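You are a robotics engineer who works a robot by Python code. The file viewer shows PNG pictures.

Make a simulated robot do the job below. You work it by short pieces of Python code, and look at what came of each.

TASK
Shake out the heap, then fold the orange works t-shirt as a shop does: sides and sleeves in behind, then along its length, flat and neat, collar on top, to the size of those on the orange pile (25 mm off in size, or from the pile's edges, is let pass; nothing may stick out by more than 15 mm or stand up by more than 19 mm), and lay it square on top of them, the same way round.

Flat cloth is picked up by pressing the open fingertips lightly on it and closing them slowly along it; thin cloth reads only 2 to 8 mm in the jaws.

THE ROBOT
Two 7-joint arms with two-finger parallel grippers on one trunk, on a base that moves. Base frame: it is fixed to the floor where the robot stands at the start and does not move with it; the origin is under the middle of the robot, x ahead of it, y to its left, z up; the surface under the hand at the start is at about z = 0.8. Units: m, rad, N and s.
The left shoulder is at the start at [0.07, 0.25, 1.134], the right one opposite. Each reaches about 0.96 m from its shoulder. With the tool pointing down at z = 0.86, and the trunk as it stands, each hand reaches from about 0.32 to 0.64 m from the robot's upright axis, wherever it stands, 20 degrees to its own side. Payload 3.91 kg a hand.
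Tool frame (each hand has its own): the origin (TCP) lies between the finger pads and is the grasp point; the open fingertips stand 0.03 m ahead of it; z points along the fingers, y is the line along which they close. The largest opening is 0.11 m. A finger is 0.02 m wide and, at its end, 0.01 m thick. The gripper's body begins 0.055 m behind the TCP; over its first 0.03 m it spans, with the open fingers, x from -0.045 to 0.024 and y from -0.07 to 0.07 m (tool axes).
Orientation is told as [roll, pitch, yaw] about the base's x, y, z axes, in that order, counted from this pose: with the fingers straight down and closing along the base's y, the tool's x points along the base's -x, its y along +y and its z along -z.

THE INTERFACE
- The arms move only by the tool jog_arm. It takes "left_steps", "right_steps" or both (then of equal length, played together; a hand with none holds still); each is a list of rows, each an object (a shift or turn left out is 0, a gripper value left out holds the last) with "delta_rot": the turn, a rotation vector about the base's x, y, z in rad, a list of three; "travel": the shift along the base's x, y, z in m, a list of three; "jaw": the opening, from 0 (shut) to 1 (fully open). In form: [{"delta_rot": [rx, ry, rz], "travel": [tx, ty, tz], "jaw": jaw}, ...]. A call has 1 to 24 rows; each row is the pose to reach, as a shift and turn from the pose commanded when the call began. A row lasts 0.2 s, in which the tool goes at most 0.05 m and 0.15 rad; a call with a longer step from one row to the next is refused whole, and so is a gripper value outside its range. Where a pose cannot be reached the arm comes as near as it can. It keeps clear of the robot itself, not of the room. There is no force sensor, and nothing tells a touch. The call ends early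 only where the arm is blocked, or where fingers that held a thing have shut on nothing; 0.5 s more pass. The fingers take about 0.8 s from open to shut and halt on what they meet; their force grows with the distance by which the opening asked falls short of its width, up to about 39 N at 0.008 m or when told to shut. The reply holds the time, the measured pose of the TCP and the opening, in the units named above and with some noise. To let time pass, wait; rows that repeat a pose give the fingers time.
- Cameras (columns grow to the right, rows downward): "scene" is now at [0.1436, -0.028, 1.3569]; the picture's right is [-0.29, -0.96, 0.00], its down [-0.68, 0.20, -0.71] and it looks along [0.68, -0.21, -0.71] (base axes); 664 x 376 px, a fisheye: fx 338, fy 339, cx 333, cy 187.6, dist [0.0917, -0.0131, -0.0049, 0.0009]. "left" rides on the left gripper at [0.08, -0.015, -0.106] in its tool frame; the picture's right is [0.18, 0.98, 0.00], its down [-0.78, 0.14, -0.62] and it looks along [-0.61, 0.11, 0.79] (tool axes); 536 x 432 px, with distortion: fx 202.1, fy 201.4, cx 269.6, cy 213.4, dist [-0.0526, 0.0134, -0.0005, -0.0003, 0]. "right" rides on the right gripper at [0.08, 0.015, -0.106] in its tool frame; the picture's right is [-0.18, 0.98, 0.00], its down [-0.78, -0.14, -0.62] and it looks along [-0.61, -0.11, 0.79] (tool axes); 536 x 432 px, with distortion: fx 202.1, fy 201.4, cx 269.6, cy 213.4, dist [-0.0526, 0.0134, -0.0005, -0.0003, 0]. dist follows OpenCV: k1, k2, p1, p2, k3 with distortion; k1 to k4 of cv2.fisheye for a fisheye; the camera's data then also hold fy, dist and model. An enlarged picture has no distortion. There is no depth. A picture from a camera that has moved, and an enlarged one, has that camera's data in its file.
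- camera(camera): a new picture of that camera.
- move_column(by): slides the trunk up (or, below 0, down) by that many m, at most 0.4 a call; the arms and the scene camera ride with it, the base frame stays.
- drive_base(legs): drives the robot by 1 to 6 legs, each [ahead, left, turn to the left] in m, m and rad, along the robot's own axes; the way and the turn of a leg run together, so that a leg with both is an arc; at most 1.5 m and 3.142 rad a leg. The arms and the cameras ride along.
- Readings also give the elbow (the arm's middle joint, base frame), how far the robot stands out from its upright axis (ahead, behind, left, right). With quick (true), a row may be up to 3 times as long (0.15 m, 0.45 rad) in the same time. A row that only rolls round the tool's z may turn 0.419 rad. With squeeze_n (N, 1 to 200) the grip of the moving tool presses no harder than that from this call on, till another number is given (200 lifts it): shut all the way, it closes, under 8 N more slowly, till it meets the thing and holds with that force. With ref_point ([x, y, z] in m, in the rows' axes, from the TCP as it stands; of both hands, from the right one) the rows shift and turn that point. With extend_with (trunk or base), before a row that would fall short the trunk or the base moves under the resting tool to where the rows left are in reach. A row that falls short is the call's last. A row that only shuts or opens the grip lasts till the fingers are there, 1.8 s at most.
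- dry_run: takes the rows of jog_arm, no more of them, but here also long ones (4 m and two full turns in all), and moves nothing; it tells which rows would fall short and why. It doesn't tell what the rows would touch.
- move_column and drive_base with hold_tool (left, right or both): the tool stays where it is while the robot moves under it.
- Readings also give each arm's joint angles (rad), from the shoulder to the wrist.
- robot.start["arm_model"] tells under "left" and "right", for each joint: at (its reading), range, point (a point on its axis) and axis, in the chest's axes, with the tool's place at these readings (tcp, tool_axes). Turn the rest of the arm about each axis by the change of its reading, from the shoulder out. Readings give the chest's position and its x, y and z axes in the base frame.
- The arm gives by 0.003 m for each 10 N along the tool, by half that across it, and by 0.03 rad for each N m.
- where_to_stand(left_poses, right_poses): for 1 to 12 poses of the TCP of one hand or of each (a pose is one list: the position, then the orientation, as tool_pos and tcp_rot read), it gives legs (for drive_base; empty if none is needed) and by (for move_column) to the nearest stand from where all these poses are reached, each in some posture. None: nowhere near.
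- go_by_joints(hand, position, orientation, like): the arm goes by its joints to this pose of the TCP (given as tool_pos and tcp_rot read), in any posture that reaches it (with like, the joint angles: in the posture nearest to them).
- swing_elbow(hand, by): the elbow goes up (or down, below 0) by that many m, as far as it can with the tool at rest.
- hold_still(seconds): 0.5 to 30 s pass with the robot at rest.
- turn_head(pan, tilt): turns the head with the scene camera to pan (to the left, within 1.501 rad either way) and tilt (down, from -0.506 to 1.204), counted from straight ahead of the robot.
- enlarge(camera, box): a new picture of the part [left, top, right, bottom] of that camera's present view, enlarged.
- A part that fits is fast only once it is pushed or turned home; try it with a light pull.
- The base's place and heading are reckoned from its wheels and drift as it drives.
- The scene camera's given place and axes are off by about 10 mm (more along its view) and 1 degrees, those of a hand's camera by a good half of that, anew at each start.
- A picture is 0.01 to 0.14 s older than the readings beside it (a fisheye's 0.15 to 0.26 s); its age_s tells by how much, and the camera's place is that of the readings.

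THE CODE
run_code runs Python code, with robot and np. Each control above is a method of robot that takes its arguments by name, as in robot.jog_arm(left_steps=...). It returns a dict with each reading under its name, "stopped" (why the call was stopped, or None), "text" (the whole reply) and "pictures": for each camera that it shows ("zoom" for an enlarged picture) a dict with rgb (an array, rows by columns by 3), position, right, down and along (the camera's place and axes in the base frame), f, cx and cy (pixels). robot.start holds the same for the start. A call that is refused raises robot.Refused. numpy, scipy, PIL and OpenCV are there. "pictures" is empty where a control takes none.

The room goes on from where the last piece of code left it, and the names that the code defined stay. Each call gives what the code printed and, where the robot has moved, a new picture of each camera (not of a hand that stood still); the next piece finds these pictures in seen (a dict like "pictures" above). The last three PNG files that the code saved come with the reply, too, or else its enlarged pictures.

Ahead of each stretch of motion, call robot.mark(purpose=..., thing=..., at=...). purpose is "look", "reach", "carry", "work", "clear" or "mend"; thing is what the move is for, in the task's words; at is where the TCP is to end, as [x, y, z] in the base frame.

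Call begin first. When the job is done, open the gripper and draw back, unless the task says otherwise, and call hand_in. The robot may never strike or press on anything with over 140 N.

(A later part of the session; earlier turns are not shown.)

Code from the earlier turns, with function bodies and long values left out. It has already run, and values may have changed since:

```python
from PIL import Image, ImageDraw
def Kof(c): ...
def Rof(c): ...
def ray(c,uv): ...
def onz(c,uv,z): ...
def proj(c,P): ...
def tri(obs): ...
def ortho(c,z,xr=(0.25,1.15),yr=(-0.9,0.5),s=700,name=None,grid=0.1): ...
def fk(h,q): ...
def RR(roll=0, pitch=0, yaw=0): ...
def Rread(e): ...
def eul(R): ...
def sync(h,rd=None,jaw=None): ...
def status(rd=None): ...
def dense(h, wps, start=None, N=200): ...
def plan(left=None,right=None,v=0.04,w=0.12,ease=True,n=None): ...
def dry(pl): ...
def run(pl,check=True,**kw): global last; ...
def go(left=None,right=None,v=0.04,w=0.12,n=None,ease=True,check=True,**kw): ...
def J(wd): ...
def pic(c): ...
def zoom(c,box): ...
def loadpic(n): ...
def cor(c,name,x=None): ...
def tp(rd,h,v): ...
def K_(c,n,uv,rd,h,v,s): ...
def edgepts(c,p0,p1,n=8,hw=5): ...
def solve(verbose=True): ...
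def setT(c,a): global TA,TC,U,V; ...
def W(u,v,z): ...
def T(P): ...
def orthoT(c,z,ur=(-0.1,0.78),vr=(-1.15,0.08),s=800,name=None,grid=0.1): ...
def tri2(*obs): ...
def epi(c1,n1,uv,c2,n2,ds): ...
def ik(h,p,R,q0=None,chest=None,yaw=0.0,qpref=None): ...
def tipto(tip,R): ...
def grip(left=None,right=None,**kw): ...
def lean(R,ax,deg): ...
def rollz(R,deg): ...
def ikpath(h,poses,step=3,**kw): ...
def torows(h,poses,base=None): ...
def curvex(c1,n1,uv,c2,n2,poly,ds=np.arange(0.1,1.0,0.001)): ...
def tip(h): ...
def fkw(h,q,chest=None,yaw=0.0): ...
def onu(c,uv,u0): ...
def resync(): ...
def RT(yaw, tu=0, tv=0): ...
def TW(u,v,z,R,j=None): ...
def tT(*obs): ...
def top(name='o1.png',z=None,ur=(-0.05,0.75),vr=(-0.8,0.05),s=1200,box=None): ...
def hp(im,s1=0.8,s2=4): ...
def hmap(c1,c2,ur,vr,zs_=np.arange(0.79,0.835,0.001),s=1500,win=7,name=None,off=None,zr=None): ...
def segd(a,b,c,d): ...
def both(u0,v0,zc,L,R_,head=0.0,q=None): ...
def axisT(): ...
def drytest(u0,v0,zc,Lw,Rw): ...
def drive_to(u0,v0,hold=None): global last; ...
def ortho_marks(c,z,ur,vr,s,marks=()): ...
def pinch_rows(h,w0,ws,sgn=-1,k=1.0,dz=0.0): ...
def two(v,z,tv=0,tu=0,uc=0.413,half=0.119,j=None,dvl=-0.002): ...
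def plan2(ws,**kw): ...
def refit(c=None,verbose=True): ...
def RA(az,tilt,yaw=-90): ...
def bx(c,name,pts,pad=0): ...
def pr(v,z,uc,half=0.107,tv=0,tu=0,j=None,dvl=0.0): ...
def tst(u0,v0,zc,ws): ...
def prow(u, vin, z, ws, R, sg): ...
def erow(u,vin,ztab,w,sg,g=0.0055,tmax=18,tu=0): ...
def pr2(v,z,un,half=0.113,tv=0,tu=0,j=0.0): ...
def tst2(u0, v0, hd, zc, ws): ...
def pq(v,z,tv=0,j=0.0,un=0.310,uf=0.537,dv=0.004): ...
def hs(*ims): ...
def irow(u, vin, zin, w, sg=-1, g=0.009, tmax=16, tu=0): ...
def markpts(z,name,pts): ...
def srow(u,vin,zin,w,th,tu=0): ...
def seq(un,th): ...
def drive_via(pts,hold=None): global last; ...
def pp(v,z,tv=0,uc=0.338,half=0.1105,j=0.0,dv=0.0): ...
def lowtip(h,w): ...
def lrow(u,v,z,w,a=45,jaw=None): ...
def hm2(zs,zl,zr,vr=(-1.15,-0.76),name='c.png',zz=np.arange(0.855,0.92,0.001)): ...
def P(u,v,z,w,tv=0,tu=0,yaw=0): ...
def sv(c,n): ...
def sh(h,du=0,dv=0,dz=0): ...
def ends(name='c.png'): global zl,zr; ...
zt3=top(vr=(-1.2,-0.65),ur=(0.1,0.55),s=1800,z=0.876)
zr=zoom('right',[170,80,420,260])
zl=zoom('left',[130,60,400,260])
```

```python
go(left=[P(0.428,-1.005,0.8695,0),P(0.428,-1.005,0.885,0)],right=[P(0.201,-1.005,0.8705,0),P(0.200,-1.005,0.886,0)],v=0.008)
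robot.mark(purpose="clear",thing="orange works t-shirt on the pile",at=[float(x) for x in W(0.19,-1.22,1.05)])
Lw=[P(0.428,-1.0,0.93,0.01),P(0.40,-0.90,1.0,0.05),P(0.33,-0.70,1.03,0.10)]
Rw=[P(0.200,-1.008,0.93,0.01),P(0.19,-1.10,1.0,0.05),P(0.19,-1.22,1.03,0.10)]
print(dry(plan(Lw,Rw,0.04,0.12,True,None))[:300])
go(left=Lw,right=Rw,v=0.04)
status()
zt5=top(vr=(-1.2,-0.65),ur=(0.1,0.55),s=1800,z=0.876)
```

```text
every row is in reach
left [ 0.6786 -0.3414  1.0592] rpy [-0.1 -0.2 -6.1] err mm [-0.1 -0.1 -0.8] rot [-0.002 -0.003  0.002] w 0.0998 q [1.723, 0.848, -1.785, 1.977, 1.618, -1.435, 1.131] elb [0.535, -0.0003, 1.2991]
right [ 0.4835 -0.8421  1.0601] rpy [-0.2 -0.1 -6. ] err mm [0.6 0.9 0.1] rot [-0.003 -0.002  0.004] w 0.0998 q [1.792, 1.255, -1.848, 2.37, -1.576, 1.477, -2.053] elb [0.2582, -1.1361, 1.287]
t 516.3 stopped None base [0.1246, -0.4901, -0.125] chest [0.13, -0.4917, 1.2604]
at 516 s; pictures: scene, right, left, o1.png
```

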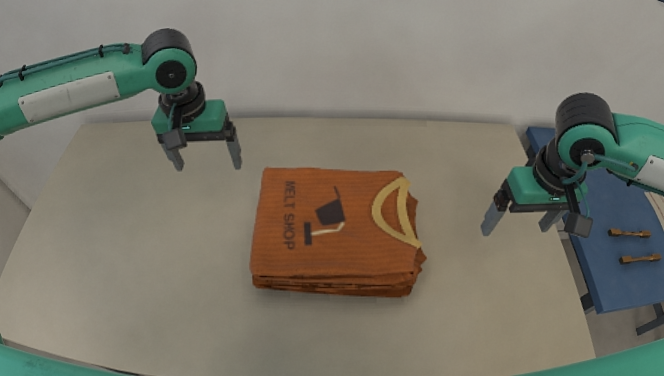

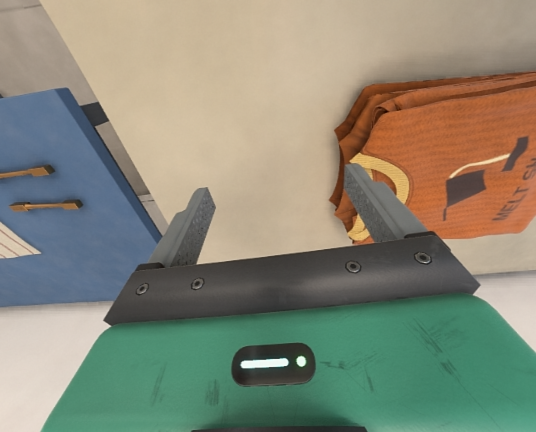

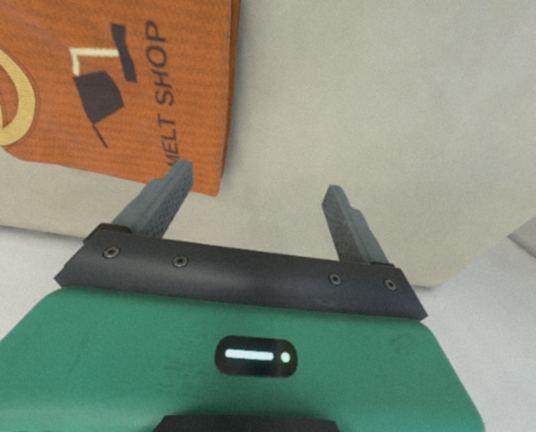

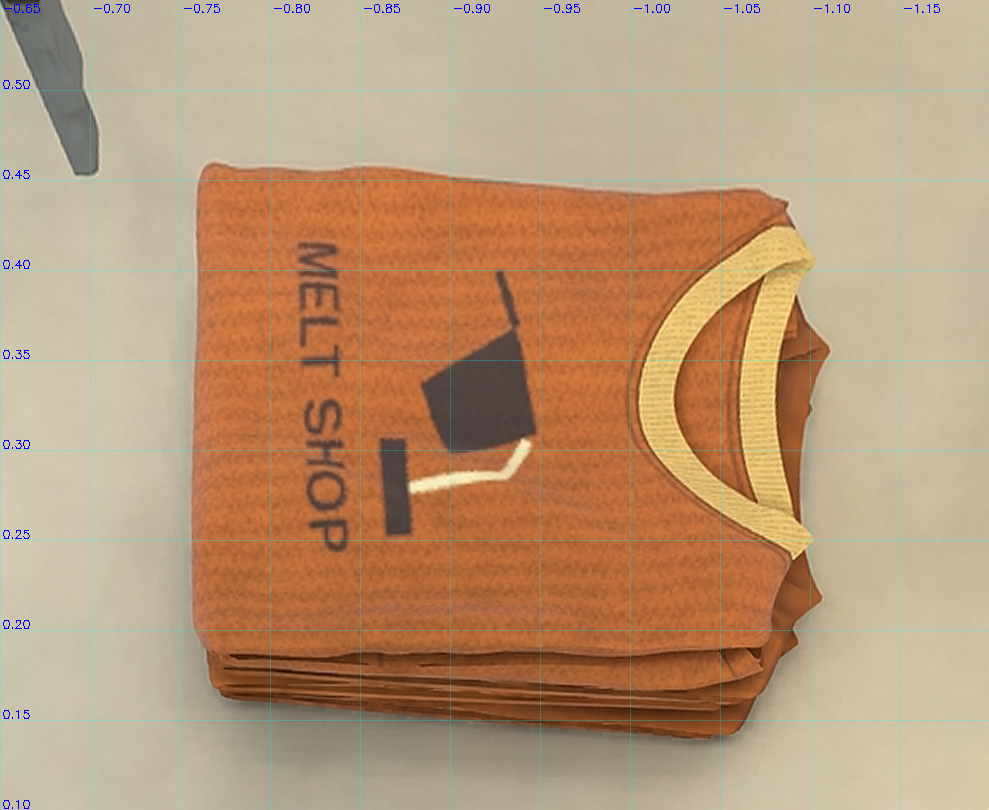

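```python
zl=zoom('left',[0,0,260,210]); zr=zoom('right',[320,60,535,250])
zz=np.arange(0.858,0.91,0.001)
Z1,Q1=hmap(cor(zt5,'scene'),cor(zl,'left'),(0.20,0.47),(-1.12,-0.74),zs_=zz,s=1700,win=7,name='c1.png')
Z2,Q2=hmap(cor(zt5,'scene'),cor(zr,'right'),(0.16,0.46),(-1.12,-0.74),zs_=zz,s=1700,win=7,name='c2.png')
Image.fromarray(np.vstack([np.array(Image.open('c1.png')),np.array(Image.open('c2.png'))])).save('c.png')
Image.fromarray(np.hstack([zr['rgb'],zl['rgb']])).save('a.png')
orthoT(cor(zl,'left'),0.876,(0.2,0.5),(-1.15,-0.70),1800,'c1.png',0.05)
orthoT(cor(zr,'right'),0.876,(0.13,0.48),(-1.15,-0.70),1800,'c2.png',0.05)
Image.fromarray(np.vstack([np.array(Image.open('c1.png')),np.array(Image.open('c2.png'))])).save('b.png')
Image.open('c.png').save('c.png');Image.open('a.png').save('a.png')
print(T(zl['position']),T(zr['position']))
```

```text
off 0.002 parallax [-0.38 -0.78] meanQ 0.47559464
off 0.004 parallax [0.08 1.04] meanQ 0.45983085
[[ 0.25064372 -0.71208878  1.166     ]] [[ 0.11171906 -1.20224243  1.1654    ]]
at 516 s; pictures: b.png, c.png, a.png
```

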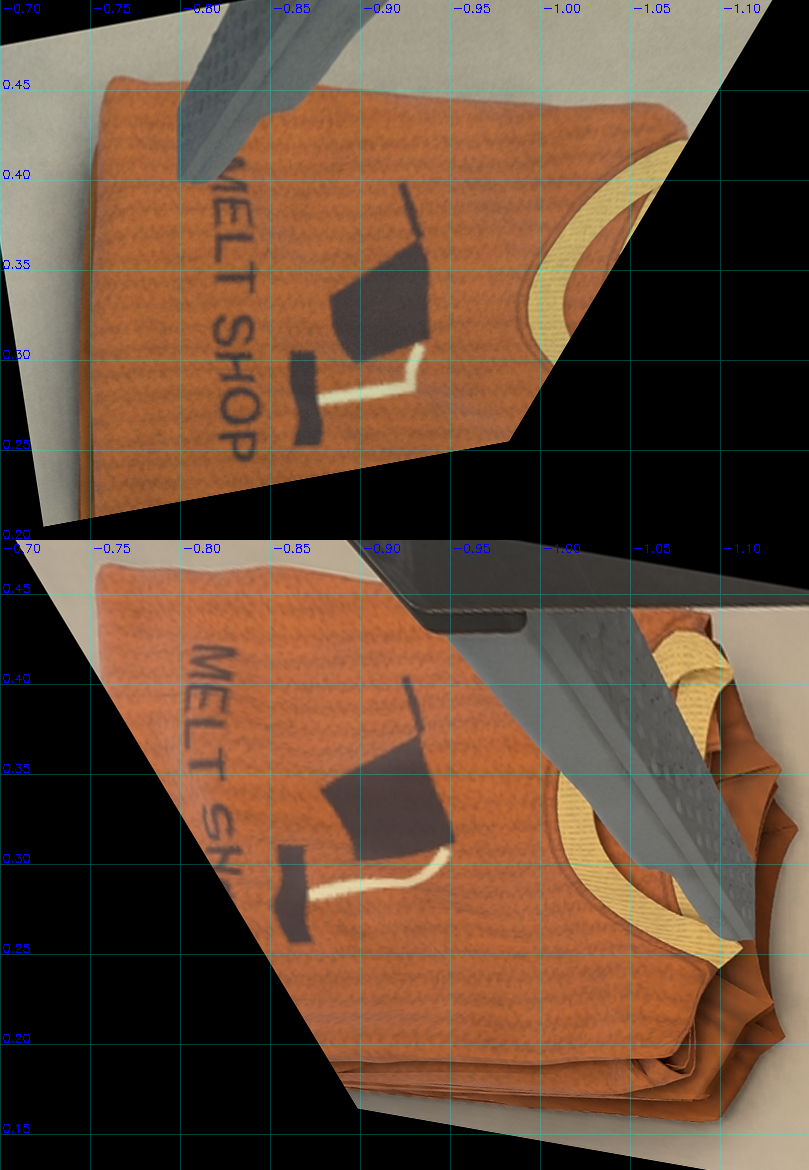

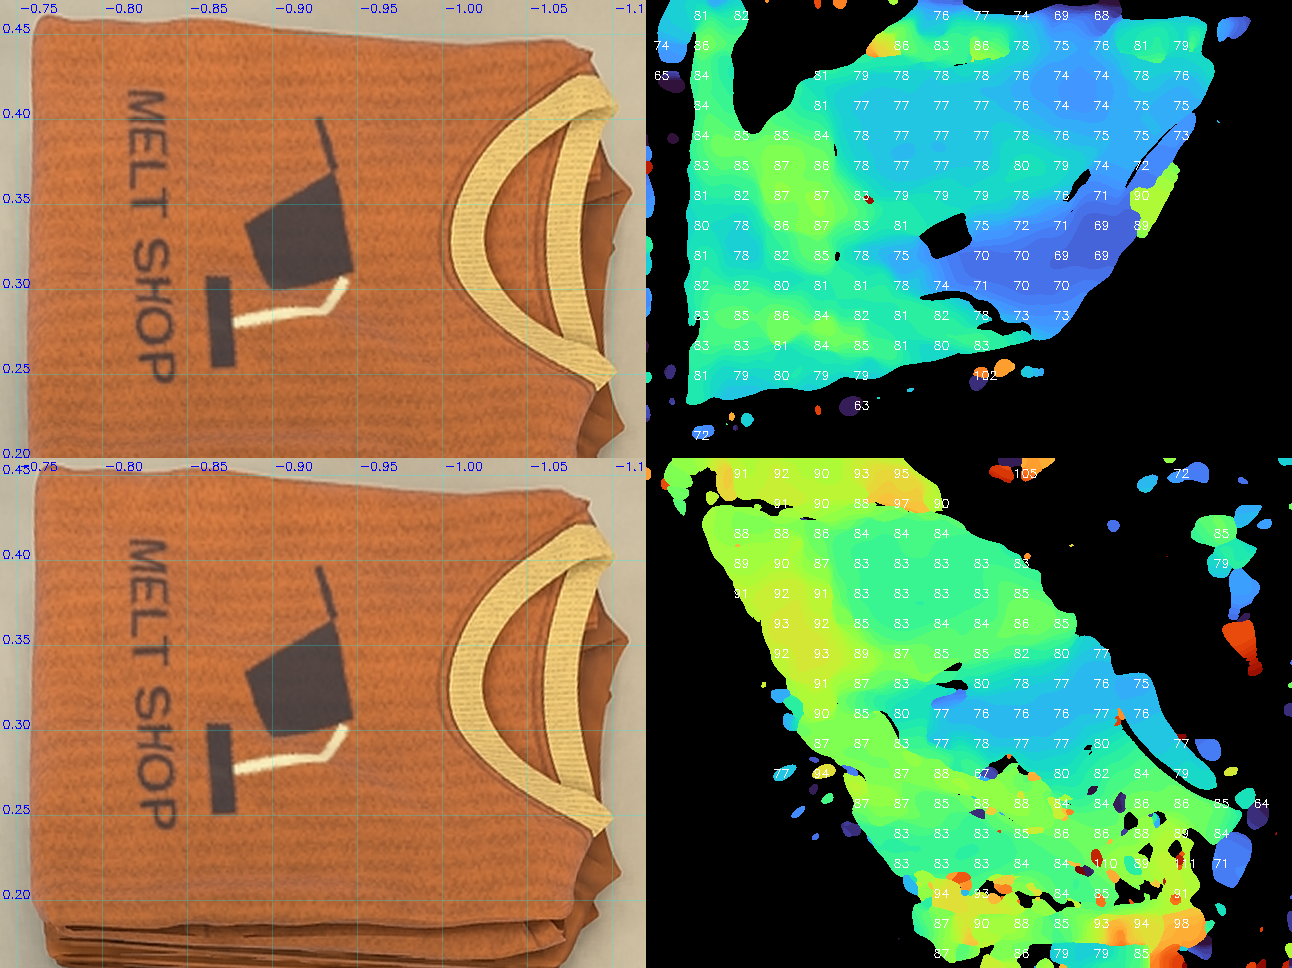

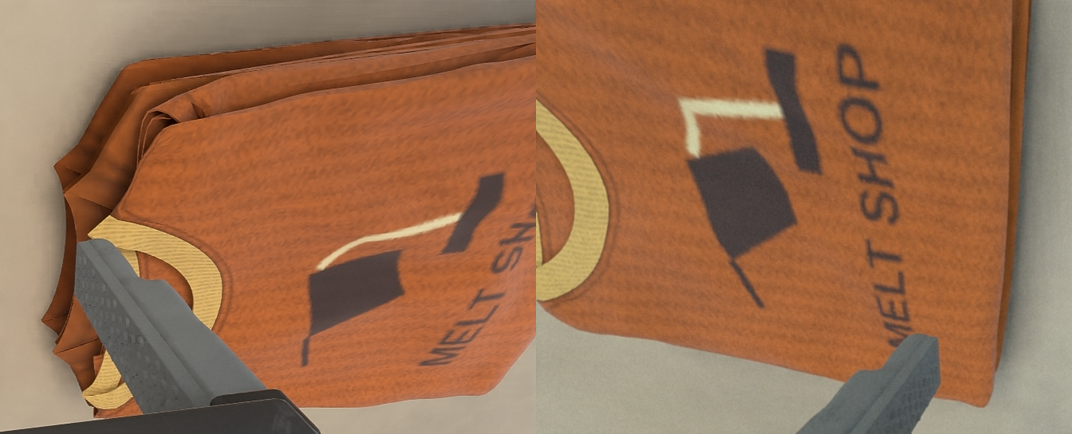

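Request:
hand_in()

```text
Handed in.
```

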